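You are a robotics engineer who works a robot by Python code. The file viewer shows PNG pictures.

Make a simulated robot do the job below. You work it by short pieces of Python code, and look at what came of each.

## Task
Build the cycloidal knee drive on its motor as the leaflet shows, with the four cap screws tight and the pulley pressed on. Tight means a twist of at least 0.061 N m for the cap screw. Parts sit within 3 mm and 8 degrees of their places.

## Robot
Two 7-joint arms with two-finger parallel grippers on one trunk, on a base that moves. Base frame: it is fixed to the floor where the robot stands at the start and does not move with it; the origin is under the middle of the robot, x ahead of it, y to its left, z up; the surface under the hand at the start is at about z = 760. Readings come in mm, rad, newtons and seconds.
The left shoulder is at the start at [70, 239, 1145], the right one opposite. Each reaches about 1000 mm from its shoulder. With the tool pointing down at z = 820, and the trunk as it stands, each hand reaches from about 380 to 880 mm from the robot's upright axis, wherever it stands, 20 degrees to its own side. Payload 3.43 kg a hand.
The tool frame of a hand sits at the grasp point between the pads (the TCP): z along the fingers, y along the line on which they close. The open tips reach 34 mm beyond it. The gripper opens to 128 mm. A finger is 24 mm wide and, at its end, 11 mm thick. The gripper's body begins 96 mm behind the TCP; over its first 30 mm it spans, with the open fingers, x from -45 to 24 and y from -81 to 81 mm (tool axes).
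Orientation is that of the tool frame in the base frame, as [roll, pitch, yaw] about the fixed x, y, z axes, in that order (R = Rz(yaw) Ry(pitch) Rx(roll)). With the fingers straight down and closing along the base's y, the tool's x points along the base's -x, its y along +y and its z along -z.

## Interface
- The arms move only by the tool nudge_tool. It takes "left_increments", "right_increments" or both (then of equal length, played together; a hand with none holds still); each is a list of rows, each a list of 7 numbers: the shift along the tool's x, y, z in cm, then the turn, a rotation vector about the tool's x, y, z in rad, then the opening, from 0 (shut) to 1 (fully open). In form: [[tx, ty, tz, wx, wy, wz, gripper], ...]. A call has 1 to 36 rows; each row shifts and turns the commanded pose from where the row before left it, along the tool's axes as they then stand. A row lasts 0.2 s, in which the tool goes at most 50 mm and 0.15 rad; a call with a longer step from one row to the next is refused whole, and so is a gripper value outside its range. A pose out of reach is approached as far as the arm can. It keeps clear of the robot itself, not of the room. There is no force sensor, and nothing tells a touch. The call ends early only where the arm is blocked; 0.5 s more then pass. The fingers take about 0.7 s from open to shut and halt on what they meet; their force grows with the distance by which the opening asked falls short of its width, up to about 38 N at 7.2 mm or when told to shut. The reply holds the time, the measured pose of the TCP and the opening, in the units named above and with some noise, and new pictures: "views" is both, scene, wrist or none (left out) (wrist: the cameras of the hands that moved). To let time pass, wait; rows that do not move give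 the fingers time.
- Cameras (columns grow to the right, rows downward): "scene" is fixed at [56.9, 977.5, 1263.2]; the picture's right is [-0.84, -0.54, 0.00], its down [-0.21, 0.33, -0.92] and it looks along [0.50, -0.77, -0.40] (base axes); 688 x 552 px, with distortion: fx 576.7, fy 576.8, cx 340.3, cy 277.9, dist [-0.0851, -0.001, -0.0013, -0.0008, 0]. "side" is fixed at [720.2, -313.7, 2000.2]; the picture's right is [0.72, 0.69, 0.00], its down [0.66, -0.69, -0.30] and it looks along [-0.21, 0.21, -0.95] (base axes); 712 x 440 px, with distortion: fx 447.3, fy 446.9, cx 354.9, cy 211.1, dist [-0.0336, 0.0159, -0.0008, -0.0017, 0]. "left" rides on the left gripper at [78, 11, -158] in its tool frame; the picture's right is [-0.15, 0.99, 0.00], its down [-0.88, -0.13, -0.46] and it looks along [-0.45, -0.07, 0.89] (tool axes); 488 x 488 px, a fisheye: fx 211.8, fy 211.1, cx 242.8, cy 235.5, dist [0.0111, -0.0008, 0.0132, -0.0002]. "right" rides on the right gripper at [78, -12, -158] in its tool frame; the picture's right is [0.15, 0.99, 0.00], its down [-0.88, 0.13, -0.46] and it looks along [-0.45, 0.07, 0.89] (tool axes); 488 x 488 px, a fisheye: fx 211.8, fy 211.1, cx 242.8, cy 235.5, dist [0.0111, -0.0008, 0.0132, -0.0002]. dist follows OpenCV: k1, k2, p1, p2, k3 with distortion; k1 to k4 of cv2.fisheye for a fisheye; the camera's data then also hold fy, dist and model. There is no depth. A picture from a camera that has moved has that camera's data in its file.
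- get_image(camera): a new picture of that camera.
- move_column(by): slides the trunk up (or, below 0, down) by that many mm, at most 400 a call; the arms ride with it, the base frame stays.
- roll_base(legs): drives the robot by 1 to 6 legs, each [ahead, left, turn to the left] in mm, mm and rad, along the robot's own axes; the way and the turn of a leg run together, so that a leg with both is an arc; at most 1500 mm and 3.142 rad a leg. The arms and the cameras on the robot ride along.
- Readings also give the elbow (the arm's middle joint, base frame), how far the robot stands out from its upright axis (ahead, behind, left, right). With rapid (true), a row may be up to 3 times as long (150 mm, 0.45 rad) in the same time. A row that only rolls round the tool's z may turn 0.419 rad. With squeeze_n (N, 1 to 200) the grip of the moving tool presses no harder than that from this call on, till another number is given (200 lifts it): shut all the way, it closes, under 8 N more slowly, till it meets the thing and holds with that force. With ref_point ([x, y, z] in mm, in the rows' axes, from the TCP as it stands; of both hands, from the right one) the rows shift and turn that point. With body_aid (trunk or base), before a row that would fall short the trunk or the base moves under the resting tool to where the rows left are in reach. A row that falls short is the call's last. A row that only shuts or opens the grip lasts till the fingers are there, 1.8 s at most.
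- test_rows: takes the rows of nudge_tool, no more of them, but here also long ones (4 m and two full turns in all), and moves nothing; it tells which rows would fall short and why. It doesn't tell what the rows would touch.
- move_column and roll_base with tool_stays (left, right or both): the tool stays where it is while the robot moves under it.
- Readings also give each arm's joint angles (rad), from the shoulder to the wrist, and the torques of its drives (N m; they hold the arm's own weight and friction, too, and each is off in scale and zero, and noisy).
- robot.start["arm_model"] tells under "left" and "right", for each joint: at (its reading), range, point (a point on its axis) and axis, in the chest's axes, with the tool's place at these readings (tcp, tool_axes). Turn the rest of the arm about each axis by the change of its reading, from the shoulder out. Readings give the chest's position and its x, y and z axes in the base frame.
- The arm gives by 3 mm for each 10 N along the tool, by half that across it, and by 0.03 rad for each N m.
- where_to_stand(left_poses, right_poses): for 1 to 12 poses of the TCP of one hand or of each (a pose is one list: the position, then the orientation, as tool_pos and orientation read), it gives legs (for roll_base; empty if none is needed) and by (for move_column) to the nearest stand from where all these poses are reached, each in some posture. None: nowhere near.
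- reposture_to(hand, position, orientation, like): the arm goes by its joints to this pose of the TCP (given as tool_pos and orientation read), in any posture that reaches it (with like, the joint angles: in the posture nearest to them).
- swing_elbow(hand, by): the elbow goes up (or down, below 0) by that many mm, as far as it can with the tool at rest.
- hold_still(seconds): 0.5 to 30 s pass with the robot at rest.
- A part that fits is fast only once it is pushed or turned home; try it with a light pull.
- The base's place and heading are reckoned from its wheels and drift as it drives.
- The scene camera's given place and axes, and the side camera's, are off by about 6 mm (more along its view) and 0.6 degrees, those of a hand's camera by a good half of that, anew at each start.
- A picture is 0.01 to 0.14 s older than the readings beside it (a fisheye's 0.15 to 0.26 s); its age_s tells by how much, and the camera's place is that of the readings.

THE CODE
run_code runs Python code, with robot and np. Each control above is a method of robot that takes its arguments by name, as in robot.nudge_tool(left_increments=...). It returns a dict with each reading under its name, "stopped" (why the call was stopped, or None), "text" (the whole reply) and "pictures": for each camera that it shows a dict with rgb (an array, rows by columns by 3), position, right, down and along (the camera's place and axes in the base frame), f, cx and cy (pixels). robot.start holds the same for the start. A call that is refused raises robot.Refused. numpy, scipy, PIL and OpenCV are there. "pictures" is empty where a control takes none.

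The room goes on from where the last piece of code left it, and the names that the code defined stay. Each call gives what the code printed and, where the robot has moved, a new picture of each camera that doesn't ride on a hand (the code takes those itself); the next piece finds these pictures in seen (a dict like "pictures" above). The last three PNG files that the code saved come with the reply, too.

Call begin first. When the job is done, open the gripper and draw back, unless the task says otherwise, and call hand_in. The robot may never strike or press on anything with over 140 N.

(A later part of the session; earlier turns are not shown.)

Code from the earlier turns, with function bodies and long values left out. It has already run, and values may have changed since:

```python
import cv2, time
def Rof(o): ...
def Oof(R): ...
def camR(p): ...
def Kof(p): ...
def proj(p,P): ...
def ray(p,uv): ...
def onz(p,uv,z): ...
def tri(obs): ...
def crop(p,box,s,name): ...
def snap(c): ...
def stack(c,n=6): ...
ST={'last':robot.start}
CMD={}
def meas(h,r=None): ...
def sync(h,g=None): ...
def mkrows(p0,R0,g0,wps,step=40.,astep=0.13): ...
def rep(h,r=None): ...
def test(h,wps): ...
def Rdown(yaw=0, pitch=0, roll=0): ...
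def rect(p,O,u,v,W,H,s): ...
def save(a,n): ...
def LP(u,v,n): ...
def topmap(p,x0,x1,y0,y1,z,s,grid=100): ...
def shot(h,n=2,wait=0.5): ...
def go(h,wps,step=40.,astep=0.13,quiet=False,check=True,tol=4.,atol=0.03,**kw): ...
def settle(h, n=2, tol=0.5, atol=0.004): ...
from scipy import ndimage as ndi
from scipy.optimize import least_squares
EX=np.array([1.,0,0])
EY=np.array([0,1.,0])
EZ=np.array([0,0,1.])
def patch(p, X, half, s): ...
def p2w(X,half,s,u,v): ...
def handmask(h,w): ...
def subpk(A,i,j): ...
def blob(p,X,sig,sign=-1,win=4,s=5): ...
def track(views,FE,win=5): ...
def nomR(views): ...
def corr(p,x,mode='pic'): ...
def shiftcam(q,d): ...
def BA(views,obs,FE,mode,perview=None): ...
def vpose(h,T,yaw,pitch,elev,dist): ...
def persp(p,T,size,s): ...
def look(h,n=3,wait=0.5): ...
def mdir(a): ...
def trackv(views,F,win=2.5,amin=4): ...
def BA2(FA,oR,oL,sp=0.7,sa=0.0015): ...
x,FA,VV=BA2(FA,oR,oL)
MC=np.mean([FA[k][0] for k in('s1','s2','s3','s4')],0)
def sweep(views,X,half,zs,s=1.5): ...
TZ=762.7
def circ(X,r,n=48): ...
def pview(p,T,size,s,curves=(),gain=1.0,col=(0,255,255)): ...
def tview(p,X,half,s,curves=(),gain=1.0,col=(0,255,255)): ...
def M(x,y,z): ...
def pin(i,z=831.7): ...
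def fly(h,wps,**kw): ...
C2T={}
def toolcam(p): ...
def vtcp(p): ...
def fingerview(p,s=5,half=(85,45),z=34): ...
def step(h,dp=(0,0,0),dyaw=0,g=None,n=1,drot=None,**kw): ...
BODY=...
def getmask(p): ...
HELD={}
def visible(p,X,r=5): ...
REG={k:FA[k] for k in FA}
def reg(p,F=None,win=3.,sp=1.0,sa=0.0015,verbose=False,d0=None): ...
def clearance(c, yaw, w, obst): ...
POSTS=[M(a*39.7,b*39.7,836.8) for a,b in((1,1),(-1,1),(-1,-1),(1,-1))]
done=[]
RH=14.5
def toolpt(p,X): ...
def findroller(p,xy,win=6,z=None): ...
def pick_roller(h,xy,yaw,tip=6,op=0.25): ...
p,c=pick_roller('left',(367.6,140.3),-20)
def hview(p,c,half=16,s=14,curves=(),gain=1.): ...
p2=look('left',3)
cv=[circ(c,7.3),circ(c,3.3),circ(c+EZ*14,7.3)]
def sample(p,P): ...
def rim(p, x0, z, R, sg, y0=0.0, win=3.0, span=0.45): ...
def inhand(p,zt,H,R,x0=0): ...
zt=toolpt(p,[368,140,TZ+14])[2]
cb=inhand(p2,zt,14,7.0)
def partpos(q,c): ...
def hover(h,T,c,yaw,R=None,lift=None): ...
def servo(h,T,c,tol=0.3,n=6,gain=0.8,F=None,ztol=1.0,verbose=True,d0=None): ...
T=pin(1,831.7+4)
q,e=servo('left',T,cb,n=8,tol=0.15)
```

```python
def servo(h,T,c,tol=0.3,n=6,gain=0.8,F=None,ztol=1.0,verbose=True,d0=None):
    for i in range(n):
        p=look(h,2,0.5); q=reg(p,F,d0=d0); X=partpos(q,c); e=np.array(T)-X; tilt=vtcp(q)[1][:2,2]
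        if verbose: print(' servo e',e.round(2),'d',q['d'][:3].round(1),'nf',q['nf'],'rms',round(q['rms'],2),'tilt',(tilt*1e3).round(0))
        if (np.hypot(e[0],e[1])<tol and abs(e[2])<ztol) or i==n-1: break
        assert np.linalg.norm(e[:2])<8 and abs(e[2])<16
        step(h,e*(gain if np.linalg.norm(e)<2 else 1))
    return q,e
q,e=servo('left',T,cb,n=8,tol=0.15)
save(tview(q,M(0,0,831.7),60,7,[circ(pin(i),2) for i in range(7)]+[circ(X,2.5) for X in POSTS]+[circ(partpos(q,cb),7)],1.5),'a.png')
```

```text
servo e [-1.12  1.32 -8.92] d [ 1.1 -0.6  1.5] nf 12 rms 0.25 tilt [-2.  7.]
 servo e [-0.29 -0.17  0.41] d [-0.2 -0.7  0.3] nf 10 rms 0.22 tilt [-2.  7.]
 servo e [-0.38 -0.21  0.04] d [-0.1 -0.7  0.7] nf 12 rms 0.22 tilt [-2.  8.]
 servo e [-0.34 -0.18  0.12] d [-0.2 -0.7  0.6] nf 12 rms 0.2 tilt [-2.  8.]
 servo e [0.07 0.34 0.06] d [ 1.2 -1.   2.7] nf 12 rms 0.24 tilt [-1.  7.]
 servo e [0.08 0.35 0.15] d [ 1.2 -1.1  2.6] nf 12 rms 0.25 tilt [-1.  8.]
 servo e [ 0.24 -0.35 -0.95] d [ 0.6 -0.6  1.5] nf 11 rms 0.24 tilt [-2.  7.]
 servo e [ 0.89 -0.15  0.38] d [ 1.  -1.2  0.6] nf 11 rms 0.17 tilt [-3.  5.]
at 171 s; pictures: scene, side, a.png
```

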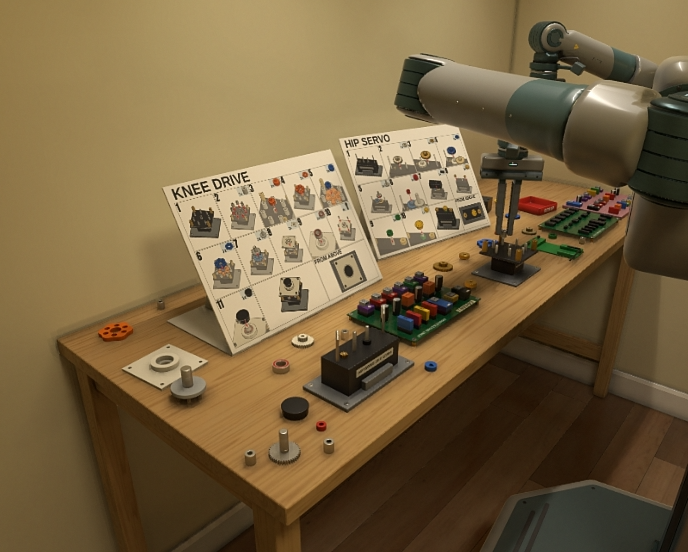

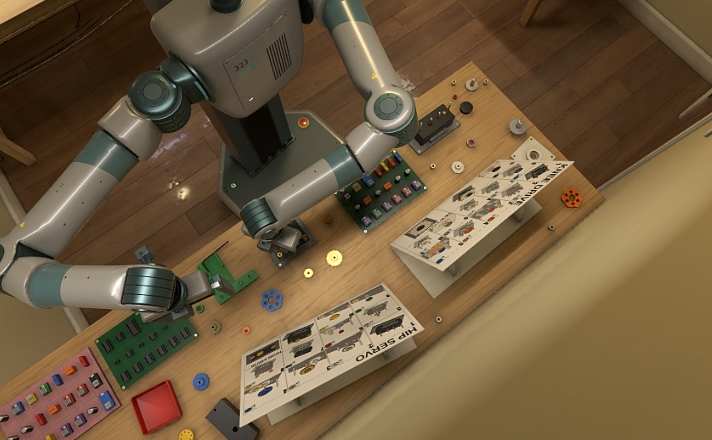

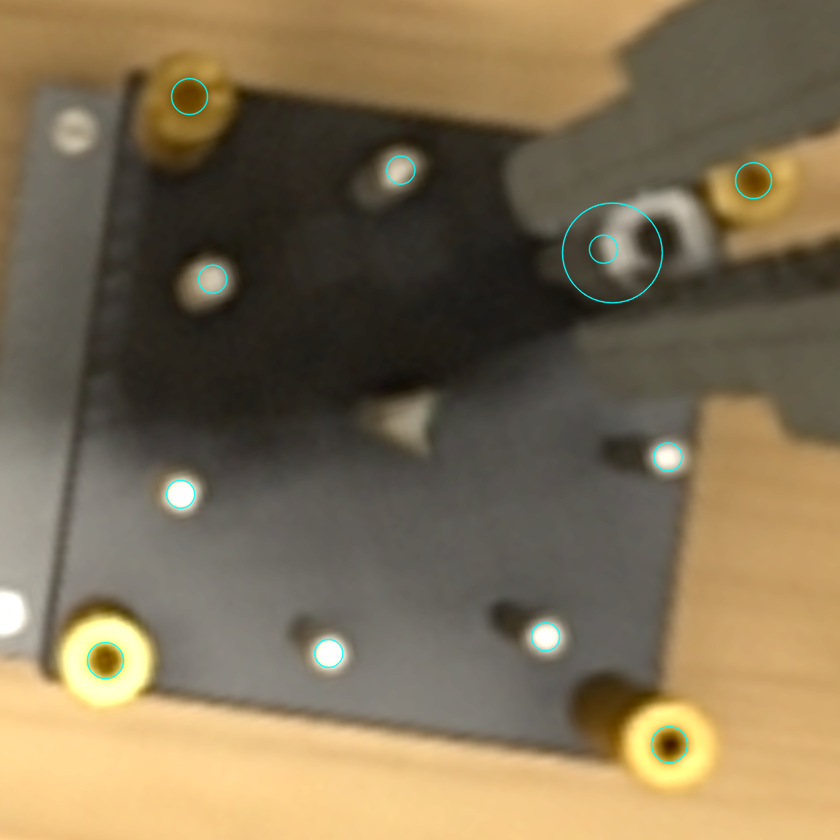

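```python
def descend(h,T,c,zend,dz=2.,F=None,maxlag=2.3,lat=0.5,q=None,zfree=None,verbose=True):
    if q is None: q=reg(look(h,2,0.5),F)
    X=partpos(q,c); zc=X[2]; m0=meas(h)[0][2]-CMD[h][0][2]; t0=np.array(ST['last'][h+'_joint torques'])
    while zc>zend+0.01:
        e=np.array(T)[:2]-X[:2]; d=min(dz,zc-zend); zc-=d
        e=np.clip(e,-1.5,1.5)*lat
        step(h,(e[0],e[1],-d)); q=reg(look(h,1,0),F,d0=None); X=partpos(q,c)
        lag=X[2]-zc; lag2=meas(h)[0][2]-CMD[h][0][2]-m0
        if verbose: print(' z %.1f lag %.1f %.1f'%(X[2],lag,lag2),'e',(np.array(T)[:2]-X[:2]).round(1),'nf',q['nf'],'tq',(np.array(ST['last'][h+'_joint torques'])-t0).round(1))
        if (lag+lag2)/2>maxlag: return X,q,True
    return X,q,False
q,e=servo('left',pin(1,834),cb,tol=0.45)
X,q,blk=descend('left',T,cb,809,q=q)
save(tview(q,M(0,0,831.7),60,6,[circ(partpos(q,cb)+EZ*14,7)],1.5),'a.png')
```

```text
servo e [ 0.84 -0.17 -1.38] d [ 1.2 -1.2  0.5] nf 11 rms 0.14 tilt [-3.  5.]
 servo e [ 0.19  0.02 -0.41] d [ 0.2 -2.1  1. ] nf 12 rms 0.25 tilt [-2.  8.]
 z 833.4 lag 1.0 -0.3 e [ 0.4 -0.7] nf 11 tq [ 0.1 -1.2 -0.3 -0.7 -0.1  0.1 -0.2]
 z 831.8 lag 1.4 -0.1 e [ 0.3 -0.1] nf 12 tq [ 0.2  1.  -0.8 -0.  -0.   0.  -0. ]
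 z 829.5 lag 1.1 -0.9 e [0.3 0.4] nf 11 tq [-0.3 -0.6 -0.3  0.1 -0.1  0.1 -0.1]
 z 827.6 lag 1.2 0.5 e [0.  0.3] nf 10 tq [ 0.2  0.5  0.3 -0.3 -0.3  0.2 -0.1]
 z 825.3 lag 0.9 -0.4 e [-0.1  0.3] nf 11 tq [ 0.4  1.7  0.9 -1.  -0.3 -0.  -0.2]
 z 823.9 lag 1.5 -1.0 e [-0.1  0.2] nf 10 tq [ 0.1  0.8 -1.1 -1.4 -0.4  0.2 -0.1]
 z 821.8 lag 1.4 -0.9 e [0.  0.3] nf 10 tq [ 0.5  0.6 -0.7 -0.7 -0.6 -0.1 -0.1]
 z 820.1 lag 1.7 -0.6 e [-0.1  0.1] nf 9 tq [-0.2  2.  -0.3 -0.5 -0.4 -0.  -0. ]
 z 817.3 lag 0.9 0.2 e [-0. -0.] nf 10 tq [ 0.   1.1 -0.1 -0.5 -0.4  0.1 -0.1]
 z 816.3 lag 1.9 -0.1 e [-0.1  0. ] nf 10 tq [ 0.4  3.3 -0.2 -0.2 -0.5 -0.6 -0.1]
 z 815.0 lag 2.6 1.9 e [-0.  -0.3] nf 12 tq [-0.5  1.1 -0.9 -0.4 -0.3 -0.2 -0.2]
 z 815.1 lag 4.7 3.9 e [-0.  -0.3] nf 12 tq [-1.5  1.8 -3.1 -1.4 -0.6  0.  -0.2]
at 179 s; pictures: scene, side, a.png
```

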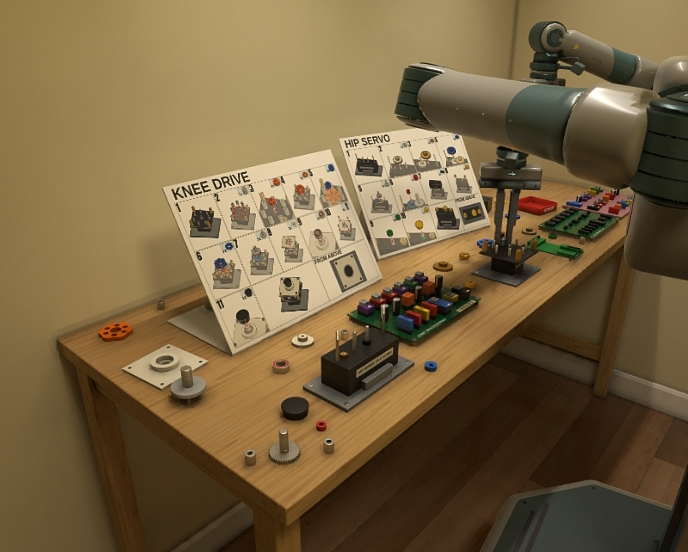

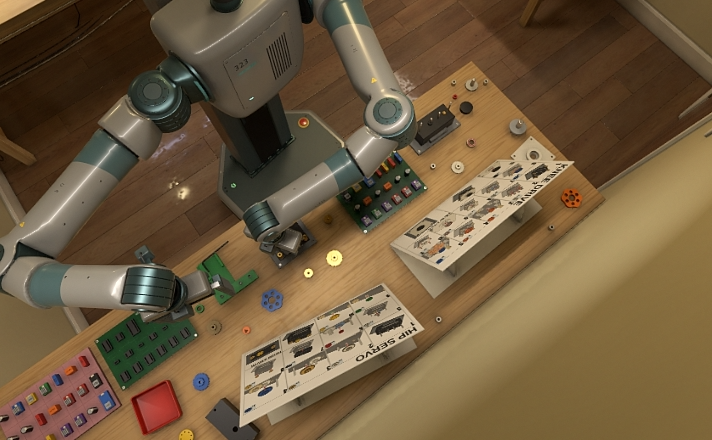

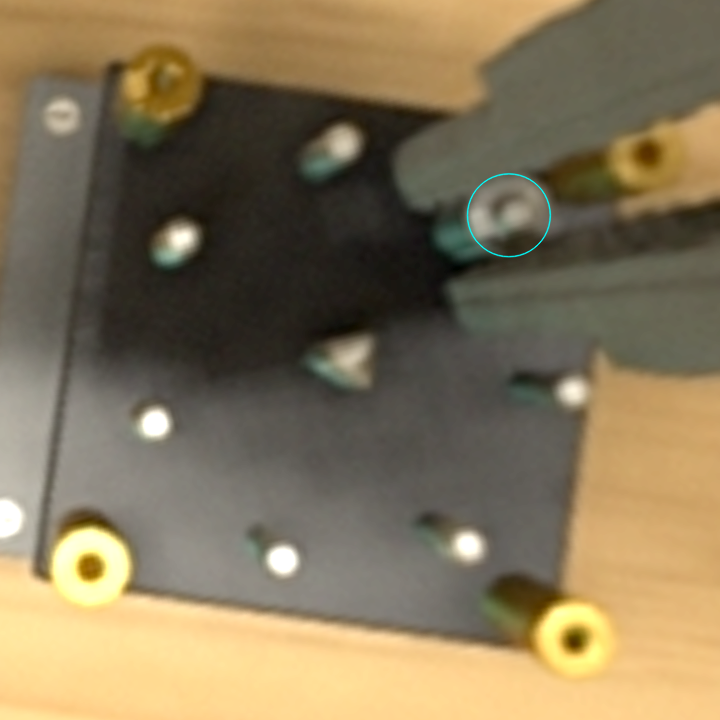

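```python
ZP=814.7
def release(h,w,up=35,relax=3):
    if relax: step(h,(0,0,relax))
    step(h,g=w/128.); step(h); HELD[h]=[]
    step(h,(0,0,up),n=4)
release('left',18.5)
def pick_roller(h,xy,yaw,tip=6,op=0.25,tz=None,R=None):
    tz=TZ if tz is None else tz
    p=look(h,2); W,a=findroller(p,xy,6,tz+13.7); P,R=vtcp(p); print('seen',W,round(a,1),'tcp',P); assert a>4
    tgt=np.array([W[0],W[1],tz+tip])-34*R[:,2]; d=tgt-P
    step(h,(d[0],d[1],0),g=op); step(h,(0,0,d[2]+5),n=4)
    p=look(h,2); W2,a=findroller(p,W,3,tz+13.7); P,R=vtcp(p); print('seen',W2,round(a,1),'tcp',P)
    if a>4 and np.linalg.norm(W2-W)<2.5: W=(W+W2)/2
    d=np.array([W[0],W[1],tz+tip])-34*R[:,2]-P; assert np.linalg.norm(d)<10
    step(h,d); r=step(h,g=0.0,squeeze_n=20)
    p=look(h,1,0.8); c=toolpt(p,[W[0],W[1],tz+14]); print('width',p['w'],'in tool',c); assert 11<p['w']<14.5
    step(h,(0,0,30),n=3); p2=look(h,3); cb=inhand(p2,c[2],14,7.0); print(cb,p2['w'])
    HELD[h]=[((cb[0],0),7,c[2],c[2]+14)]
    return p2,cb
def place_roller(h,i,yaw,cb):
    REG.pop('p%d'%i,None)
    hover(h,pin(i,842),cb,yaw)
    q,e=servo(h,pin(i,835),cb,tol=0.45,verbose=False); print('servo',e,q['nf'])
    X,q,blk=descend(h,pin(i),cb,808,q=q,verbose=False); print('ended',X-pin(i,ZP),blk)
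    return X,q,blk
REG.pop('p1')
fly('left',[(CMD['left'][0]*[1,1,0]+[0,0,915],None),((500,150,915),Rdown(-20),0.3),((532,218,850),None)])
p2,cb=pick_roller('left',(532,218.4),-20)
save(hview(p2,cb-EZ*14,curves=[circ(cb,7),circ(cb-EZ*14,7)],gain=1.5),'a.png')
X,q,blk=place_roller('left',6,-132,cb)
save(tview(q,M(0,0,831.7),60,5,[circ(partpos(q,cb)+EZ*14,7)],1.5),'b.png')
```

```text
seen [532.418 218.48  776.4  ] 11.6 tcp [533.339 218.707 853.467]
seen [532.083 217.107 776.4  ] 10.8 tcp [531.409 217.153 809.419]
width 12.9 in tool [-1.029 -0.643 25.925]
rims [ 0.3 34.8] [0.3  4.65]
[ 0.3    0.    39.925] 12.9
servo [ 0.146  0.13  -0.557] 9
ended [-0.38   0.026  0.481] True
at 207 s; pictures: scene, side, a.png, b.png
```

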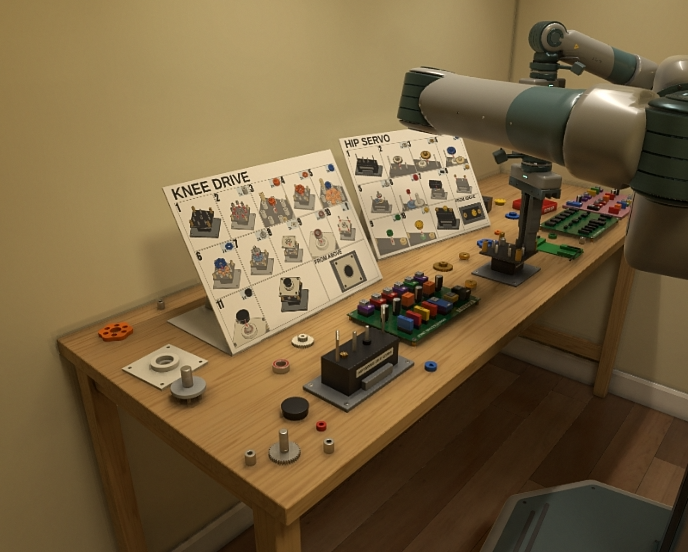

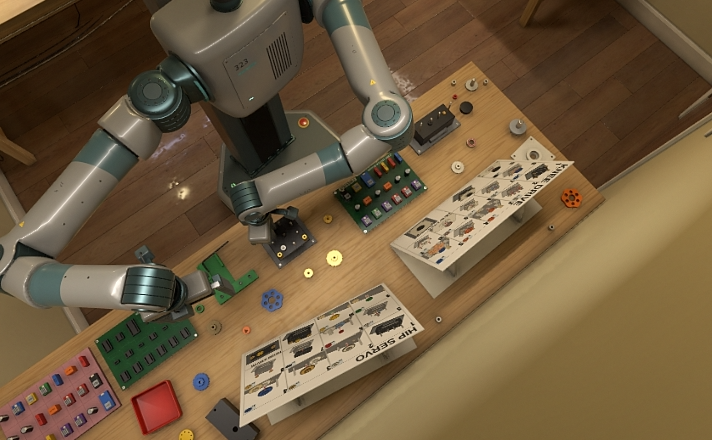

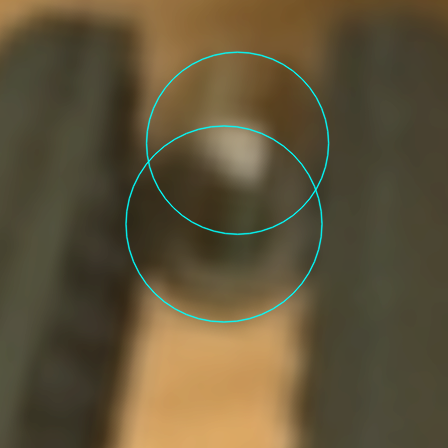

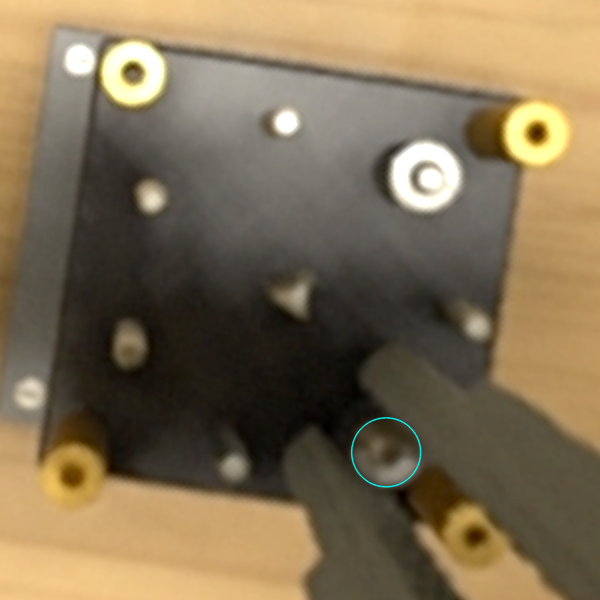

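```python
release('left',18.5)
def inhand(p,zt,H,R,x0=0):
    a=rim(p,x0,zt,R,-1); b=rim(p,x0,zt+H,R,1); print('rims',np.round(a,2),np.round(b,2)); return np.array([(a[0]*a[1]**2+b[0]*b[1]**2)/(a[1]**2+b[1]**2),0,zt+H])
def learn(views,X,sig,sg,amin=5,elmin=0.75,win=4):
    F={'k':(np.array(X,float),sig,sg)}
    for it in range(3):
        o=[(views[i],uv) for _,i,uv,a in track(views,F,win if it==0 else 2) if a>amin and -(ray(views[i],uv)[0][2])>elmin]
        X,res=tri(o); rr=np.hypot(*np.array(res).T)
        if it: 
            o=[a for a,b in zip(o,rr) if b<max(0.5,2*np.median(rr))]; X,res=tri(o); rr=np.hypot(*np.array(res).T)
        F={'k':(X,sig,sg)}
    print(X,len(o),rr.round(1)); return F['k']
for v in VV: v.pop('mask',None)
for k,(X,sig,sg) in {'m1':(M(-53,42,768),2.2,1),'m2':(M(-53,-42,768),2.2,1),'m3':(M(53,-42,768),2.2,1),'m4':(M(53,42,768),2.2,1),'g3':([516,-178.3,776],1.6,-1)}.items():
    try: print(k,np.round(X,1),end=' '); globals()['F_'+k]=learn(VV,X,sig,sg,win=7)
    except Exception as ex: print(ex)
fly('left',[(CMD['left'][0]*[1,1,0]+[0,0,915],None),((440,150,915),Rdown(-60),0.3),((391,479,900),Rdown(-40)),((391,479,850),None)])
p2,cb=pick_roller('left',(390.7,479.6),-40,tz=761.7)
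X,q,blk=place_roller('left',3,-160,cb)
save(tview(q,M(0,0,831.7),60,5,[circ(partpos(q,cb)+EZ*14,7)],1.5),'b.png')
```

```text
m1 [ 435.4 -188.3  768. ] [ 438.733 -186.35   763.952] 7 [0.4 0.3 0.1 0.4 0.1 0.4 0.2]
m2 [ 352.3 -175.9  768. ] [ 349.334 -172.972  767.359] 8 [0.2 0.3 0.3 0.4 0.3 0.2 0.4 0.3]
m3 [ 336.7 -280.7  768. ] Singular matrix
m4 [ 419.8 -293.1  768. ] [ 422.402 -298.296  761.143] 7 [0.4 0.6 0.3 0.5 0.3 0.7 0.5]
g3 [ 516.  -178.3  776. ] [ 516.698 -178.905  775.676] 19 [0.1 0.2 0.3 0.4 0.2 0.1 0.1 0.2 0.2 0.1 0.2 0.1 0.2 0.1 0.2 0.1 0.3 0.1 0.3]
seen [391.67  479.194 775.4  ] 48.1 tcp [391.59  479.209 853.048]
seen [390.605 479.893 775.4  ] 42.4 tcp [390.163 480.095 806.146]
width 13.2 in tool [-0.769 -0.243 25.862]
rims [ 1.7  43.62] [ 1.5  23.58]
[ 1.655  0.    39.862] 13.2
servo [ 0.167 -0.239 -0.252] 5
ended [ 0.072 -0.177  1.011] True
at 238 s; pictures: scene, side, b.png
```

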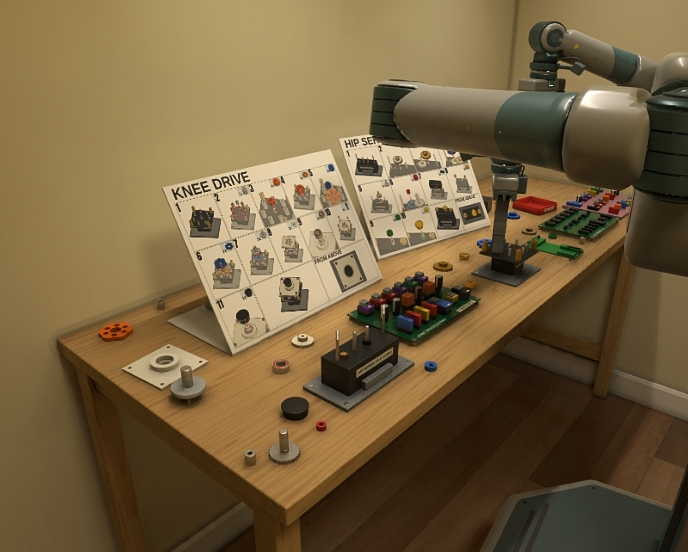

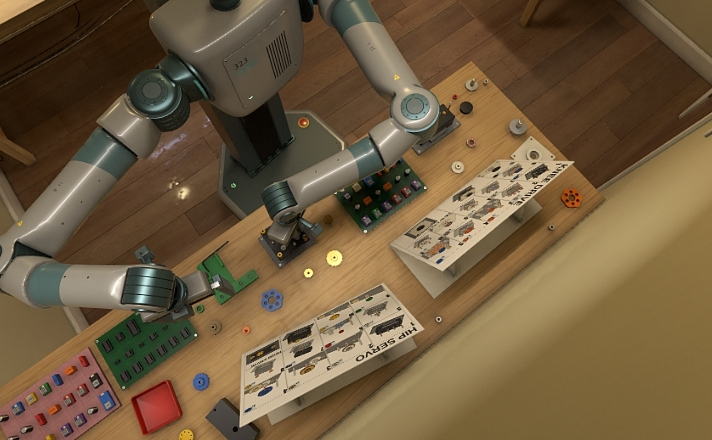

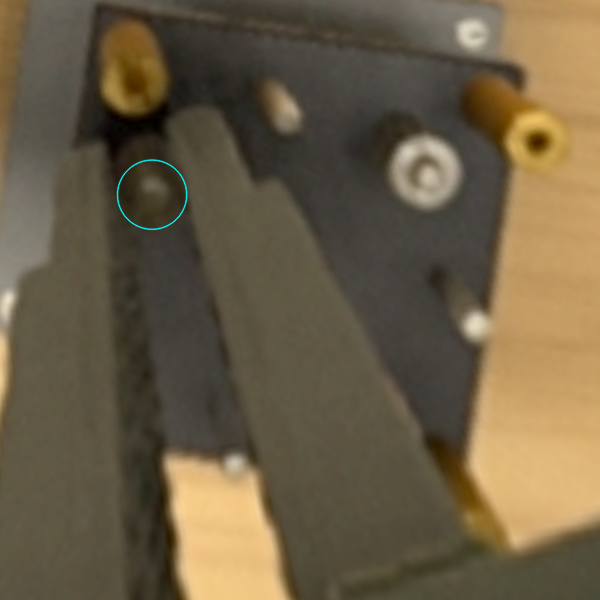

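```python
REG['g3']=F_g3
release('left',18.5)
fly('left',[(CMD['left'][0]*[1,1,0]+[0,0,915],None),((440,150,915),Rdown(-110),0.3),((461,552,915),Rdown(-110)),((461,552,855),None)])
p2,cb=pick_roller('left',(461.2,552.7),-110,tz=761.7)
fly('left',[(CMD['left'][0]*[1,1,0]+[0,0,915],None),((440,150,915),Rdown(-140))])
X,q,blk=place_roller('left',4,-218,cb)
save(tview(q,M(0,0,831.7),60,5,[circ(partpos(q,cb)+EZ*14,7)],1.5),'b.png')
```

```text
seen [458.852 552.376 775.4  ] 49.1 tcp [457.847 551.871 857.59 ]
seen [461.499 552.415 775.4  ] 37.1 tcp [461.288 551.801 808.059]
width 13.0 in tool [ 0.214  0.726 26.12 ]
rims [ 0.5  40.92] [ 1.4  41.14]
[ 0.952  0.    40.12 ] 13.0
servo [ 0.339  0.094 -0.355] 10
ended [-0.261  0.071 -0.832] True
at 276 s; pictures: scene, side, b.png
```

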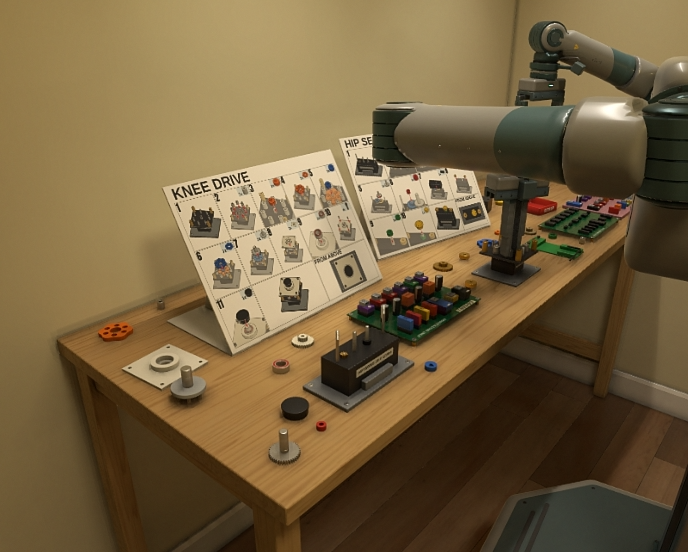

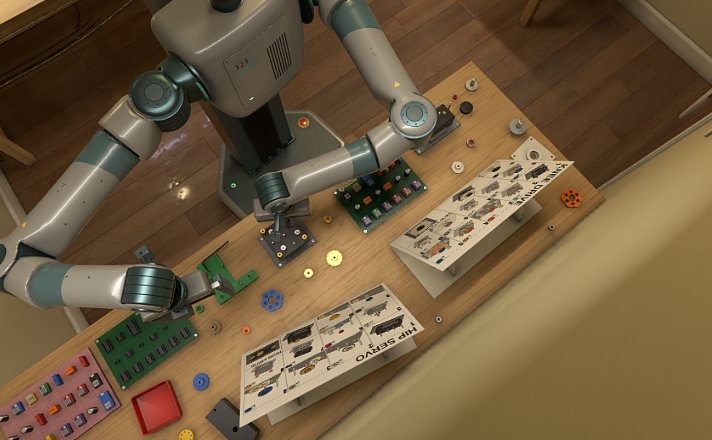

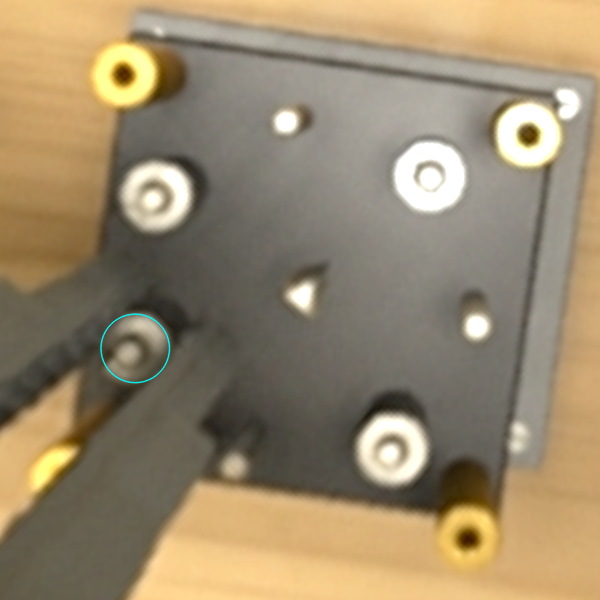

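```python
release('left',18.5)
fly('left',[(CMD['left'][0]*[1,1,0]+[0,0,930],None),((450,100,960),Rdown(-100)),((480,300,980),Rdown(-20))])
sync('right')
fly('right',[((400,-500,900),Rdown(-10))])
SR=[look('right',2)]
fly('right',[((300,-520,900),Rdown(-60))]); SR.append(look('right',2))
fly('right',[((480,-430,890),Rdown(-20))]); SR.append(look('right',2))
fly('right',[((500,-330,870),Rdown(-100))]); SR.append(look('right',2))
FGR=[]
for g in(1.0,0.6,0.11):
    go('right',[(None,None,g)],check=False,quiet=True,tol=6); FGR.append(look('right',2)); print(FGR[-1]['w'])
C2T['right'][0][2]=-156.6
save(np.vstack([fingerview(FGR[i],7,(80,20)) for i in range(3)]),'a.png')
topmap(SR[0],230,520,-600,-330,TZ+10,3.6,50).save('b.png')
```

```text
127.9
77.3
14.1
at 300 s; pictures: scene, side, a.png, b.png
```

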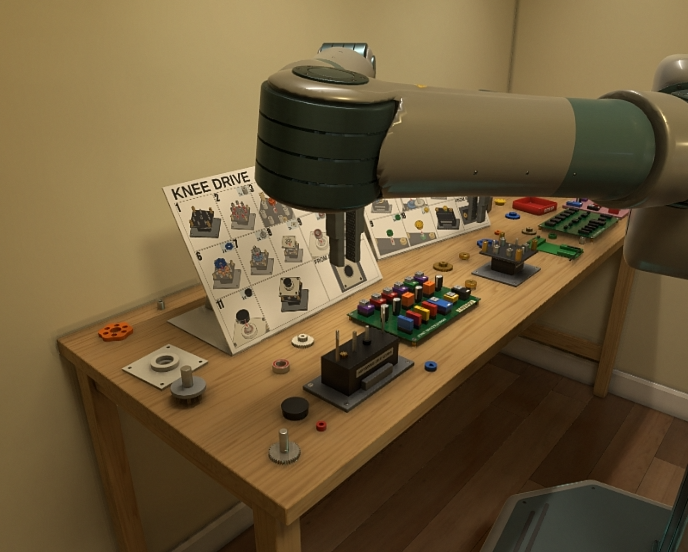

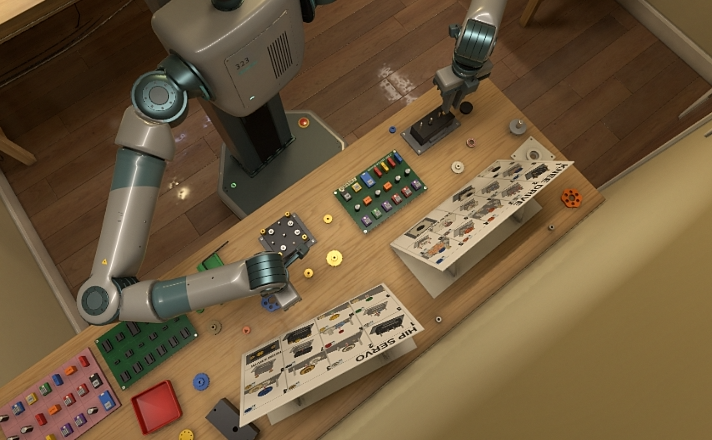

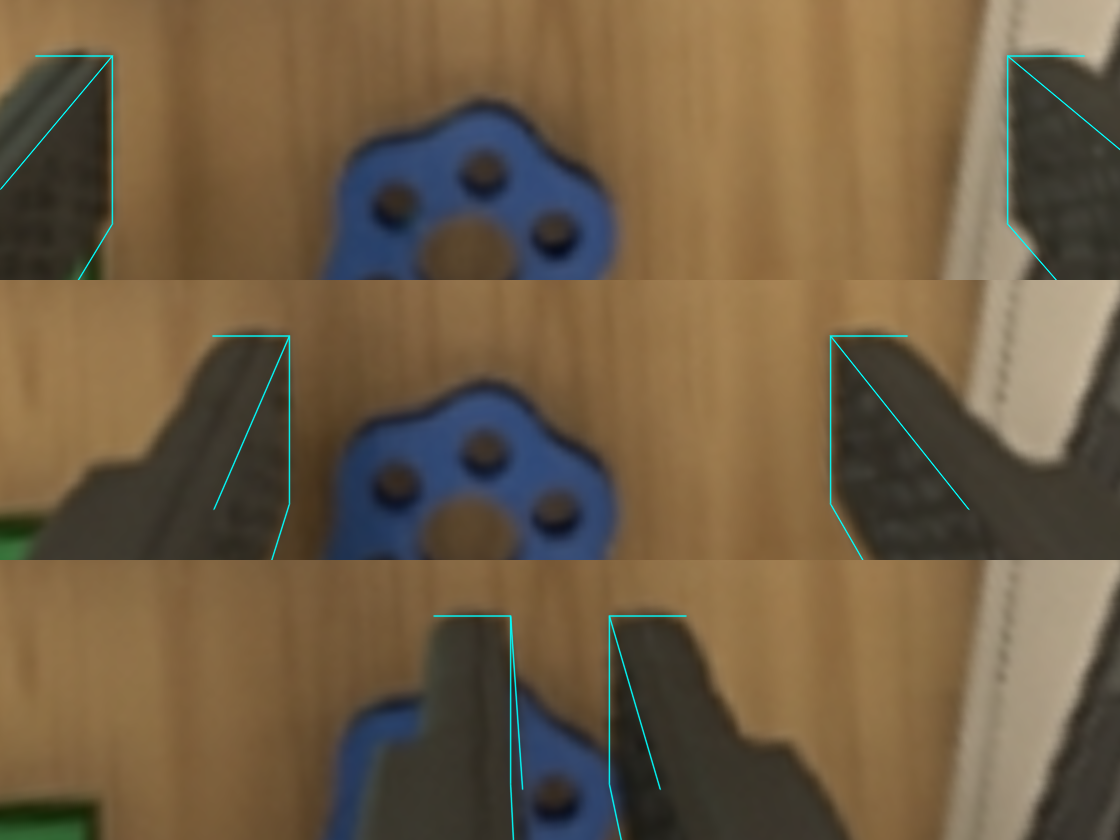

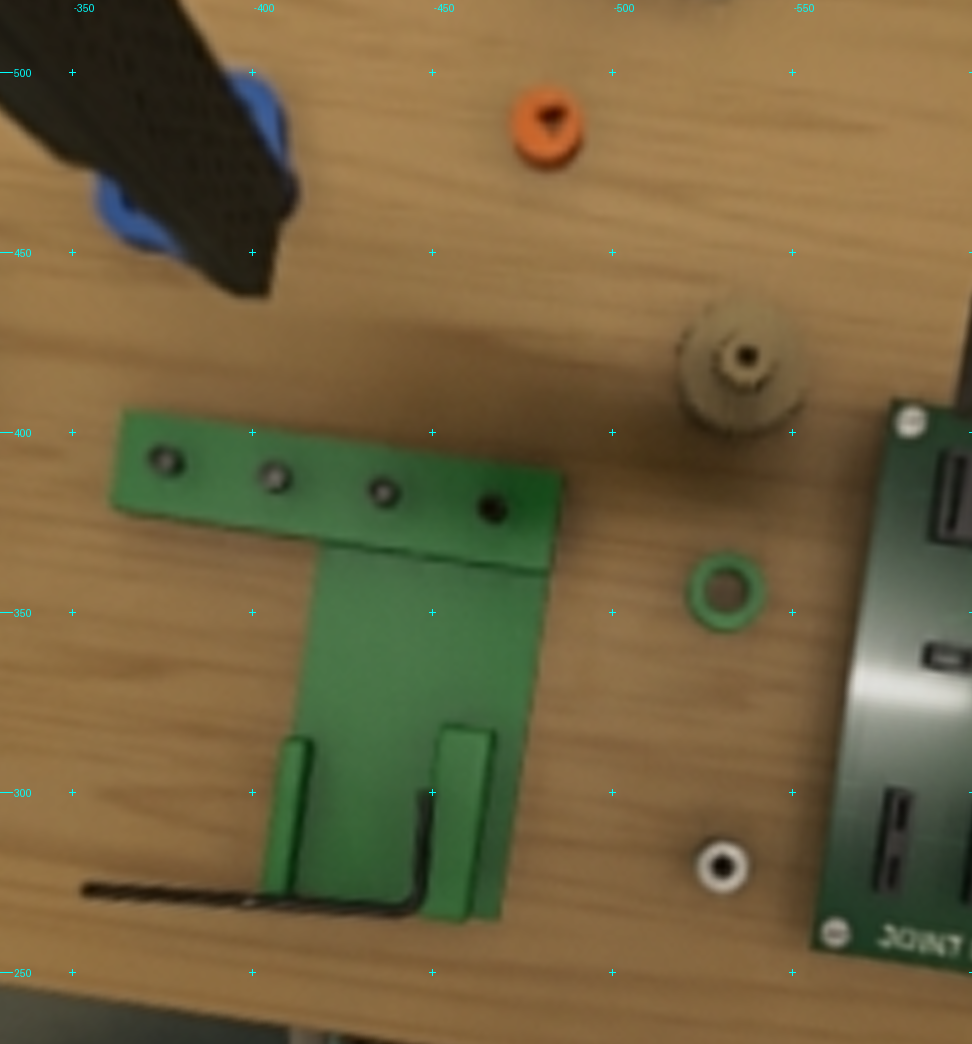

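```python
zs=np.arange(757,769,1.)
for X in((440,-440),(330,-500),(480,-520)):
    r=sweep(SR,X,16,zs); print(X,zs[r.argmax()],r.max().round(2))
print(learn(SR,[279.5,-530.5,776],2.0,-1,elmin=0.6)[0])
fly('right',[((400,-450,900),Rdown(-100),0.3),((280,-530,855),None)])
p2,cb=pick_roller('right',(279.5,-530.5),-100,tz=TZ)
fly('right',[(CMD['right'][0]*[1,1,0]+[0,0,905],None),((390,-400,905),Rdown(-30))])
X,q,blk=place_roller('right',0,-8,cb)
save(tview(q,M(0,0,831.7),60,5,[circ(partpos(q,cb)+EZ*14,7)],1.5),'b.png')
```

```text
(440, -440) 758.0 0.91
(330, -500) 757.0 0.96
(480, -520) 757.0 0
[ 278.994 -530.994  768.326] 2 [0.4 0.4]
[ 278.994 -530.994  768.326]
seen [ 279.315 -528.361  776.4  ] 44.4 tcp [ 280.281 -527.867  856.401]
seen [ 280.116 -528.008  776.4  ] 33.1 tcp [ 278.723 -526.667  806.701]
width 13.1 in tool [ 0.794  0.366 25.576]
rims [ 0.8  83.76] [1.1 3.4]
[ 0.8    0.    39.576] 13.1
servo [0.074 0.122 0.172] 6
ended [-0.43   0.183  1.879] True
at 327 s; pictures: scene, side, b.png
```

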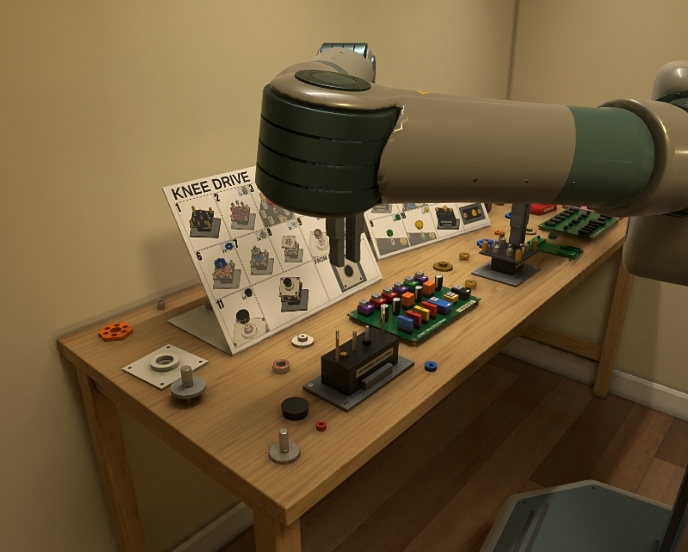

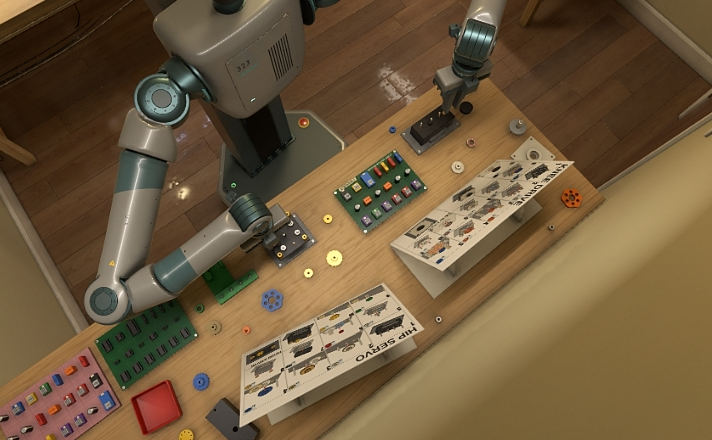

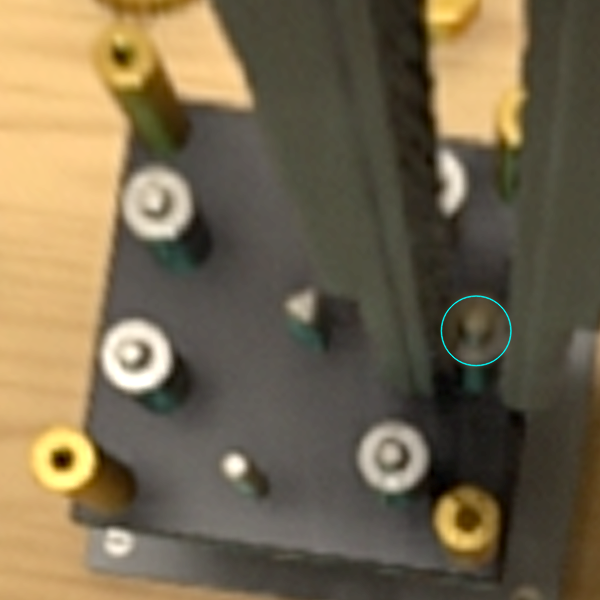

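```python
release('right',18.5)
fly('right',[(CMD['right'][0]*[1,1,0]+[0,0,930],None,1.0),((520,-220,1080),Rdown(0,10)),((720,-130,1100),Rdown(-8,20))])
G1=look('right',2)
fly('right',[((700,-260,1100),Rdown(30,25))]); G2=look('right',2)
fly('right',[((680,-40,1110),Rdown(-10,20))]); G3=look('right',2)
fly('right',[((520,-220,1080),Rdown(0,10)),((450,-400,1000),Rdown(-20,0))])
for n,g in zip('abc',(G1,G2,G3)): crop(g,(0,0,488,300),2.2,n+'.png')
```

```text
at 345 s; pictures: scene, side, a.png, b.png, c.png
```

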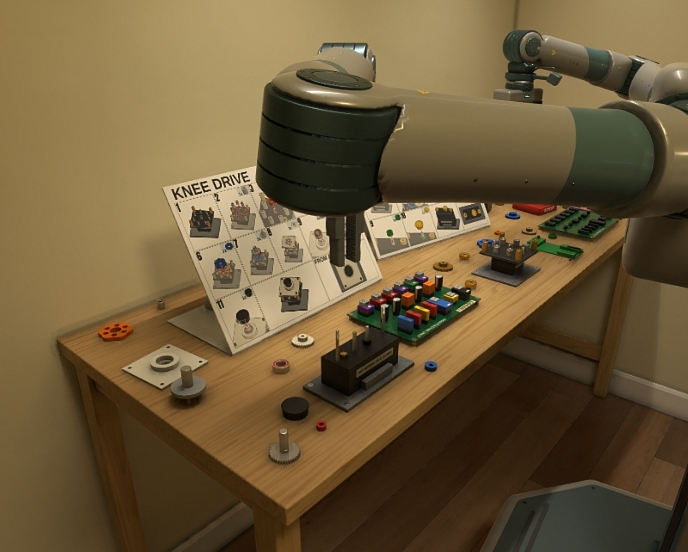

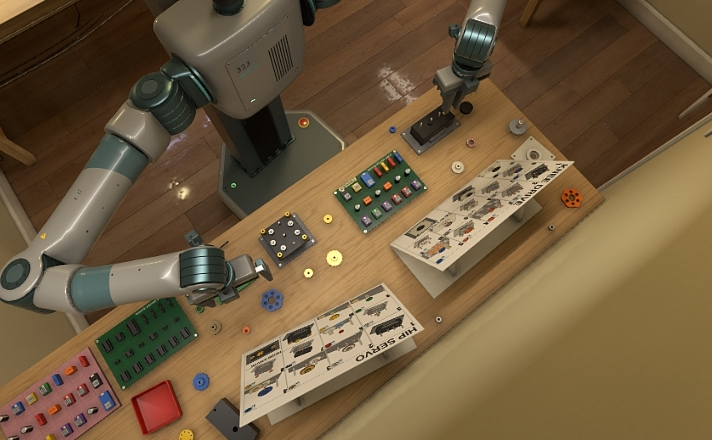

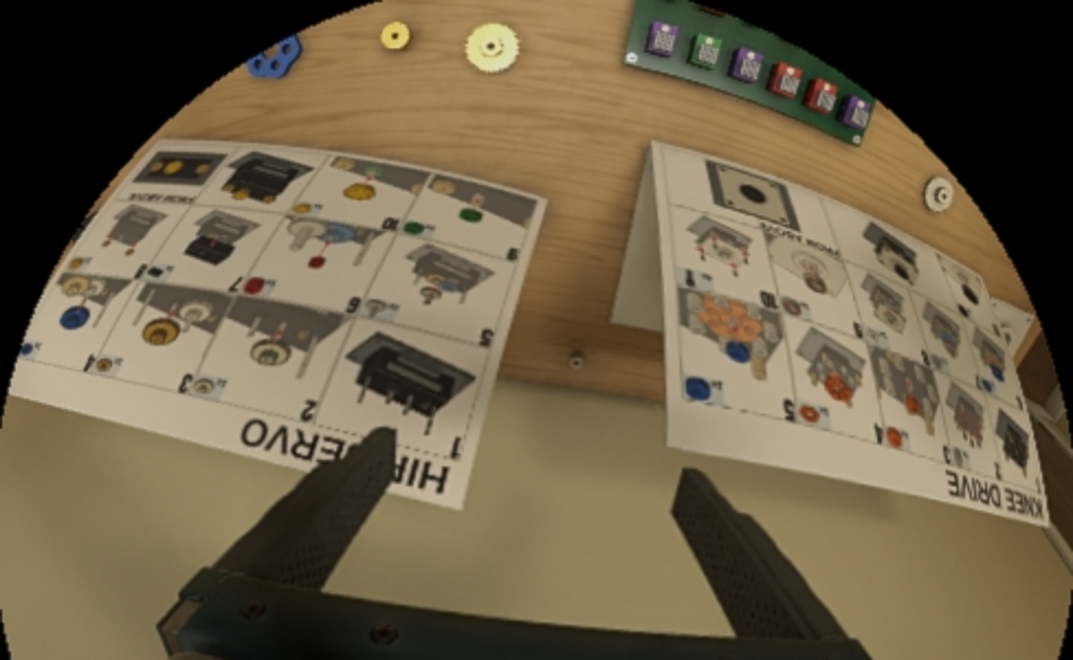

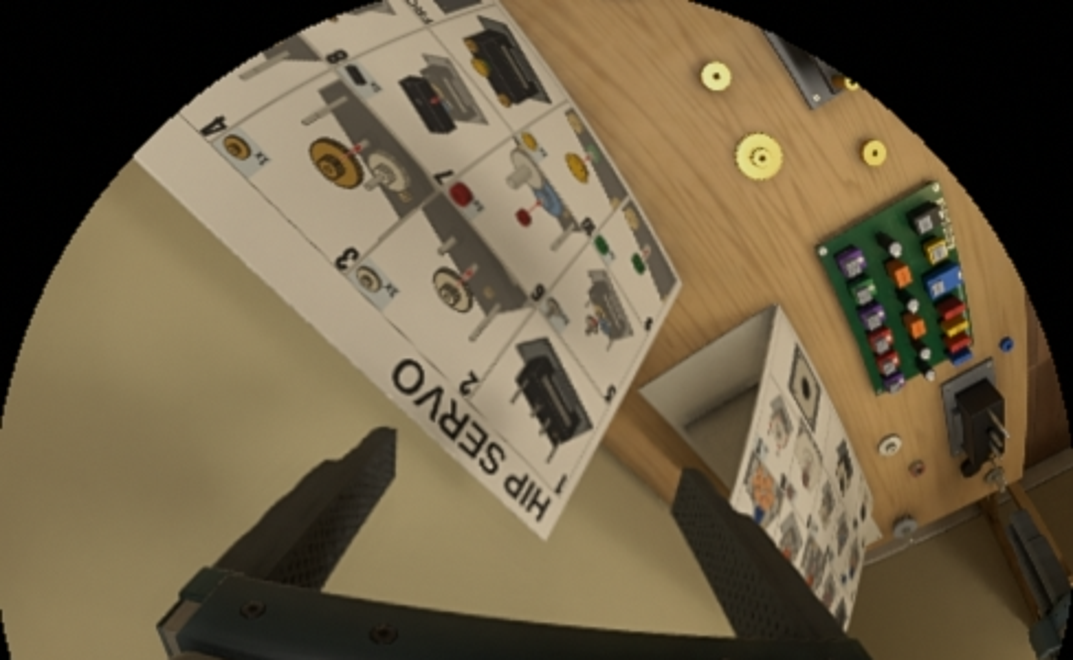

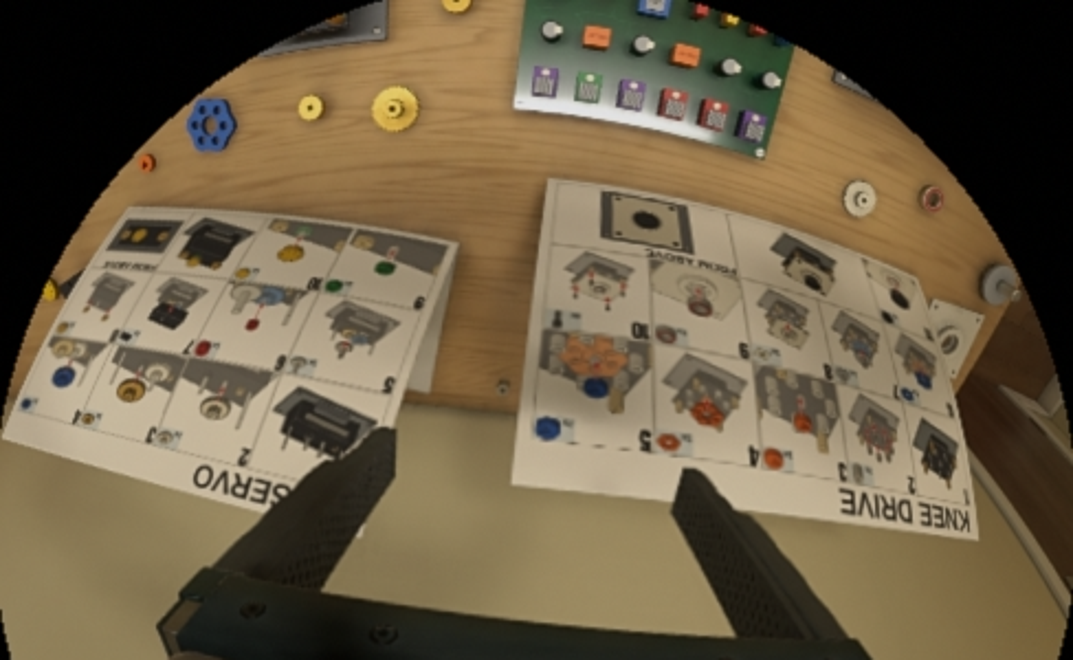

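```python
def u(x,y,s=2.2): return ((x+.5)/s-.5,(y+.5)/s-.5)
sd=seen['side']; sc=seen['scene']
pts=dict(kTR=[(G1,u(667,446)),(G3,u(512,485)),(G2,u(729,500))],kBR=[(G1,u(652,141)),(G3,u(548,179)),(G2,u(777,305))],kTL=[(G1,u(1048,526)),(G3,u(979,540)),(sc,(163,186)),(sd,(574,162))],
hTL=[(G1,u(462,510)),(G2,u(546,541)),(G3,u(361,537))],hBL=[(G1,u(548,199)),(G2,u(682,283)),(G3,u(459,242))],hTR=[(G2,u(134,156)),(G3,u(2,440))],G=[(G1,u(576,360)),(G3,u(503,387))],
kBack=[(G1,u(611,322)),(G2,u(638,388))])
PT={}
for k,o in pts.items():
    X,res=tri(o); PT[k]=X; print(k,X,np.abs(res).max())
print('hBR',onz(G1,u(160,139),TZ),onz(G3,u(130,207),TZ))
print('wall',onz(G1,[u(500,380),u(660,403)],TZ),onz(G3,[u(410,404),u(515,413)],TZ),onz(G2,[u(610,430),u(670,500)],TZ))
print('hback',onz(G3,u(430,392),TZ),'G',onz(G1,u(576,360),776),onz(G3,u(503,387),776))
print('F',tri([(sc,(161,301)),(sd,(551.5,227))]),'disc',tri([(sc,(115.5,329)),(sd,(571.5,197.5))]))
print('corner',tri([(sc,(57,340)),(sd,(605,199))]), onz(sc,[(57,340),(200,286)],TZ),onz(sd,[(605,199),(480,303)],TZ))
print(robot.start['arm_model']['left']['range'])
```

```text
kTR [ 740.5    -67.325 1009.448] 20.1
kBR [602.928 -44.489 769.398] 0.8
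kTL [ 805.151  355.352 1025.297] 2.1
hTL [ 802.527 -181.576 1026.619] 0.7
hBL [ 661.985 -134.237  767.162] 0.3
hTR [ 650.827 -437.38  1084.916] 13.7
G [ 833.142 -104.191  772.849] 0.4
kBack [791.212 -68.932 760.017] 0.0
hBR [[ 526.745 -532.495  762.7  ]] [[ 530.099 -532.618  762.7  ]]
wall [[ 864.34  -188.89   762.7  ]
 [ 889.471   -3.342  762.7  ]] [[ 859.766 -224.609  762.7  ]
 [ 878.226  -94.05   762.7  ]] [[860.599 -49.745 762.7  ]
 [900.493 113.77  762.7  ]]
hback [[ 843.683 -195.317  762.7  ]] G [[ 830.357 -104.739  776.   ]] [[ 832.393 -103.356  776.   ]]
F (array([895.649, 318.793, 778.313]), [array([2. , 0.6]), array([ 1.5, -0. ])]) disc (array([885.274, 435.894, 771.977]), [array([2. , 0.6]), array([ 1.3, -0.1])])
corner (array([961.634, 509.019, 759.614]), [array([1.5, 0.5]), array([ 1. , -0.1])]) [[960.065 512.349 762.7  ]
 [915.763 201.07  762.7  ]] [[959.117 504.464 762.7  ]
 [881.965  12.066 762.7  ]]
[[-1.15192, 2.96706], [-0.40143, 2.56563], [-2.56563, 2.56563], [0.03491, 2.51327], [-2.86234, 2.86234], [-2.00713, 2.00713], [-3.00197, 3.00197]]
at 345 s; pictures: none, as the robot has not moved
```

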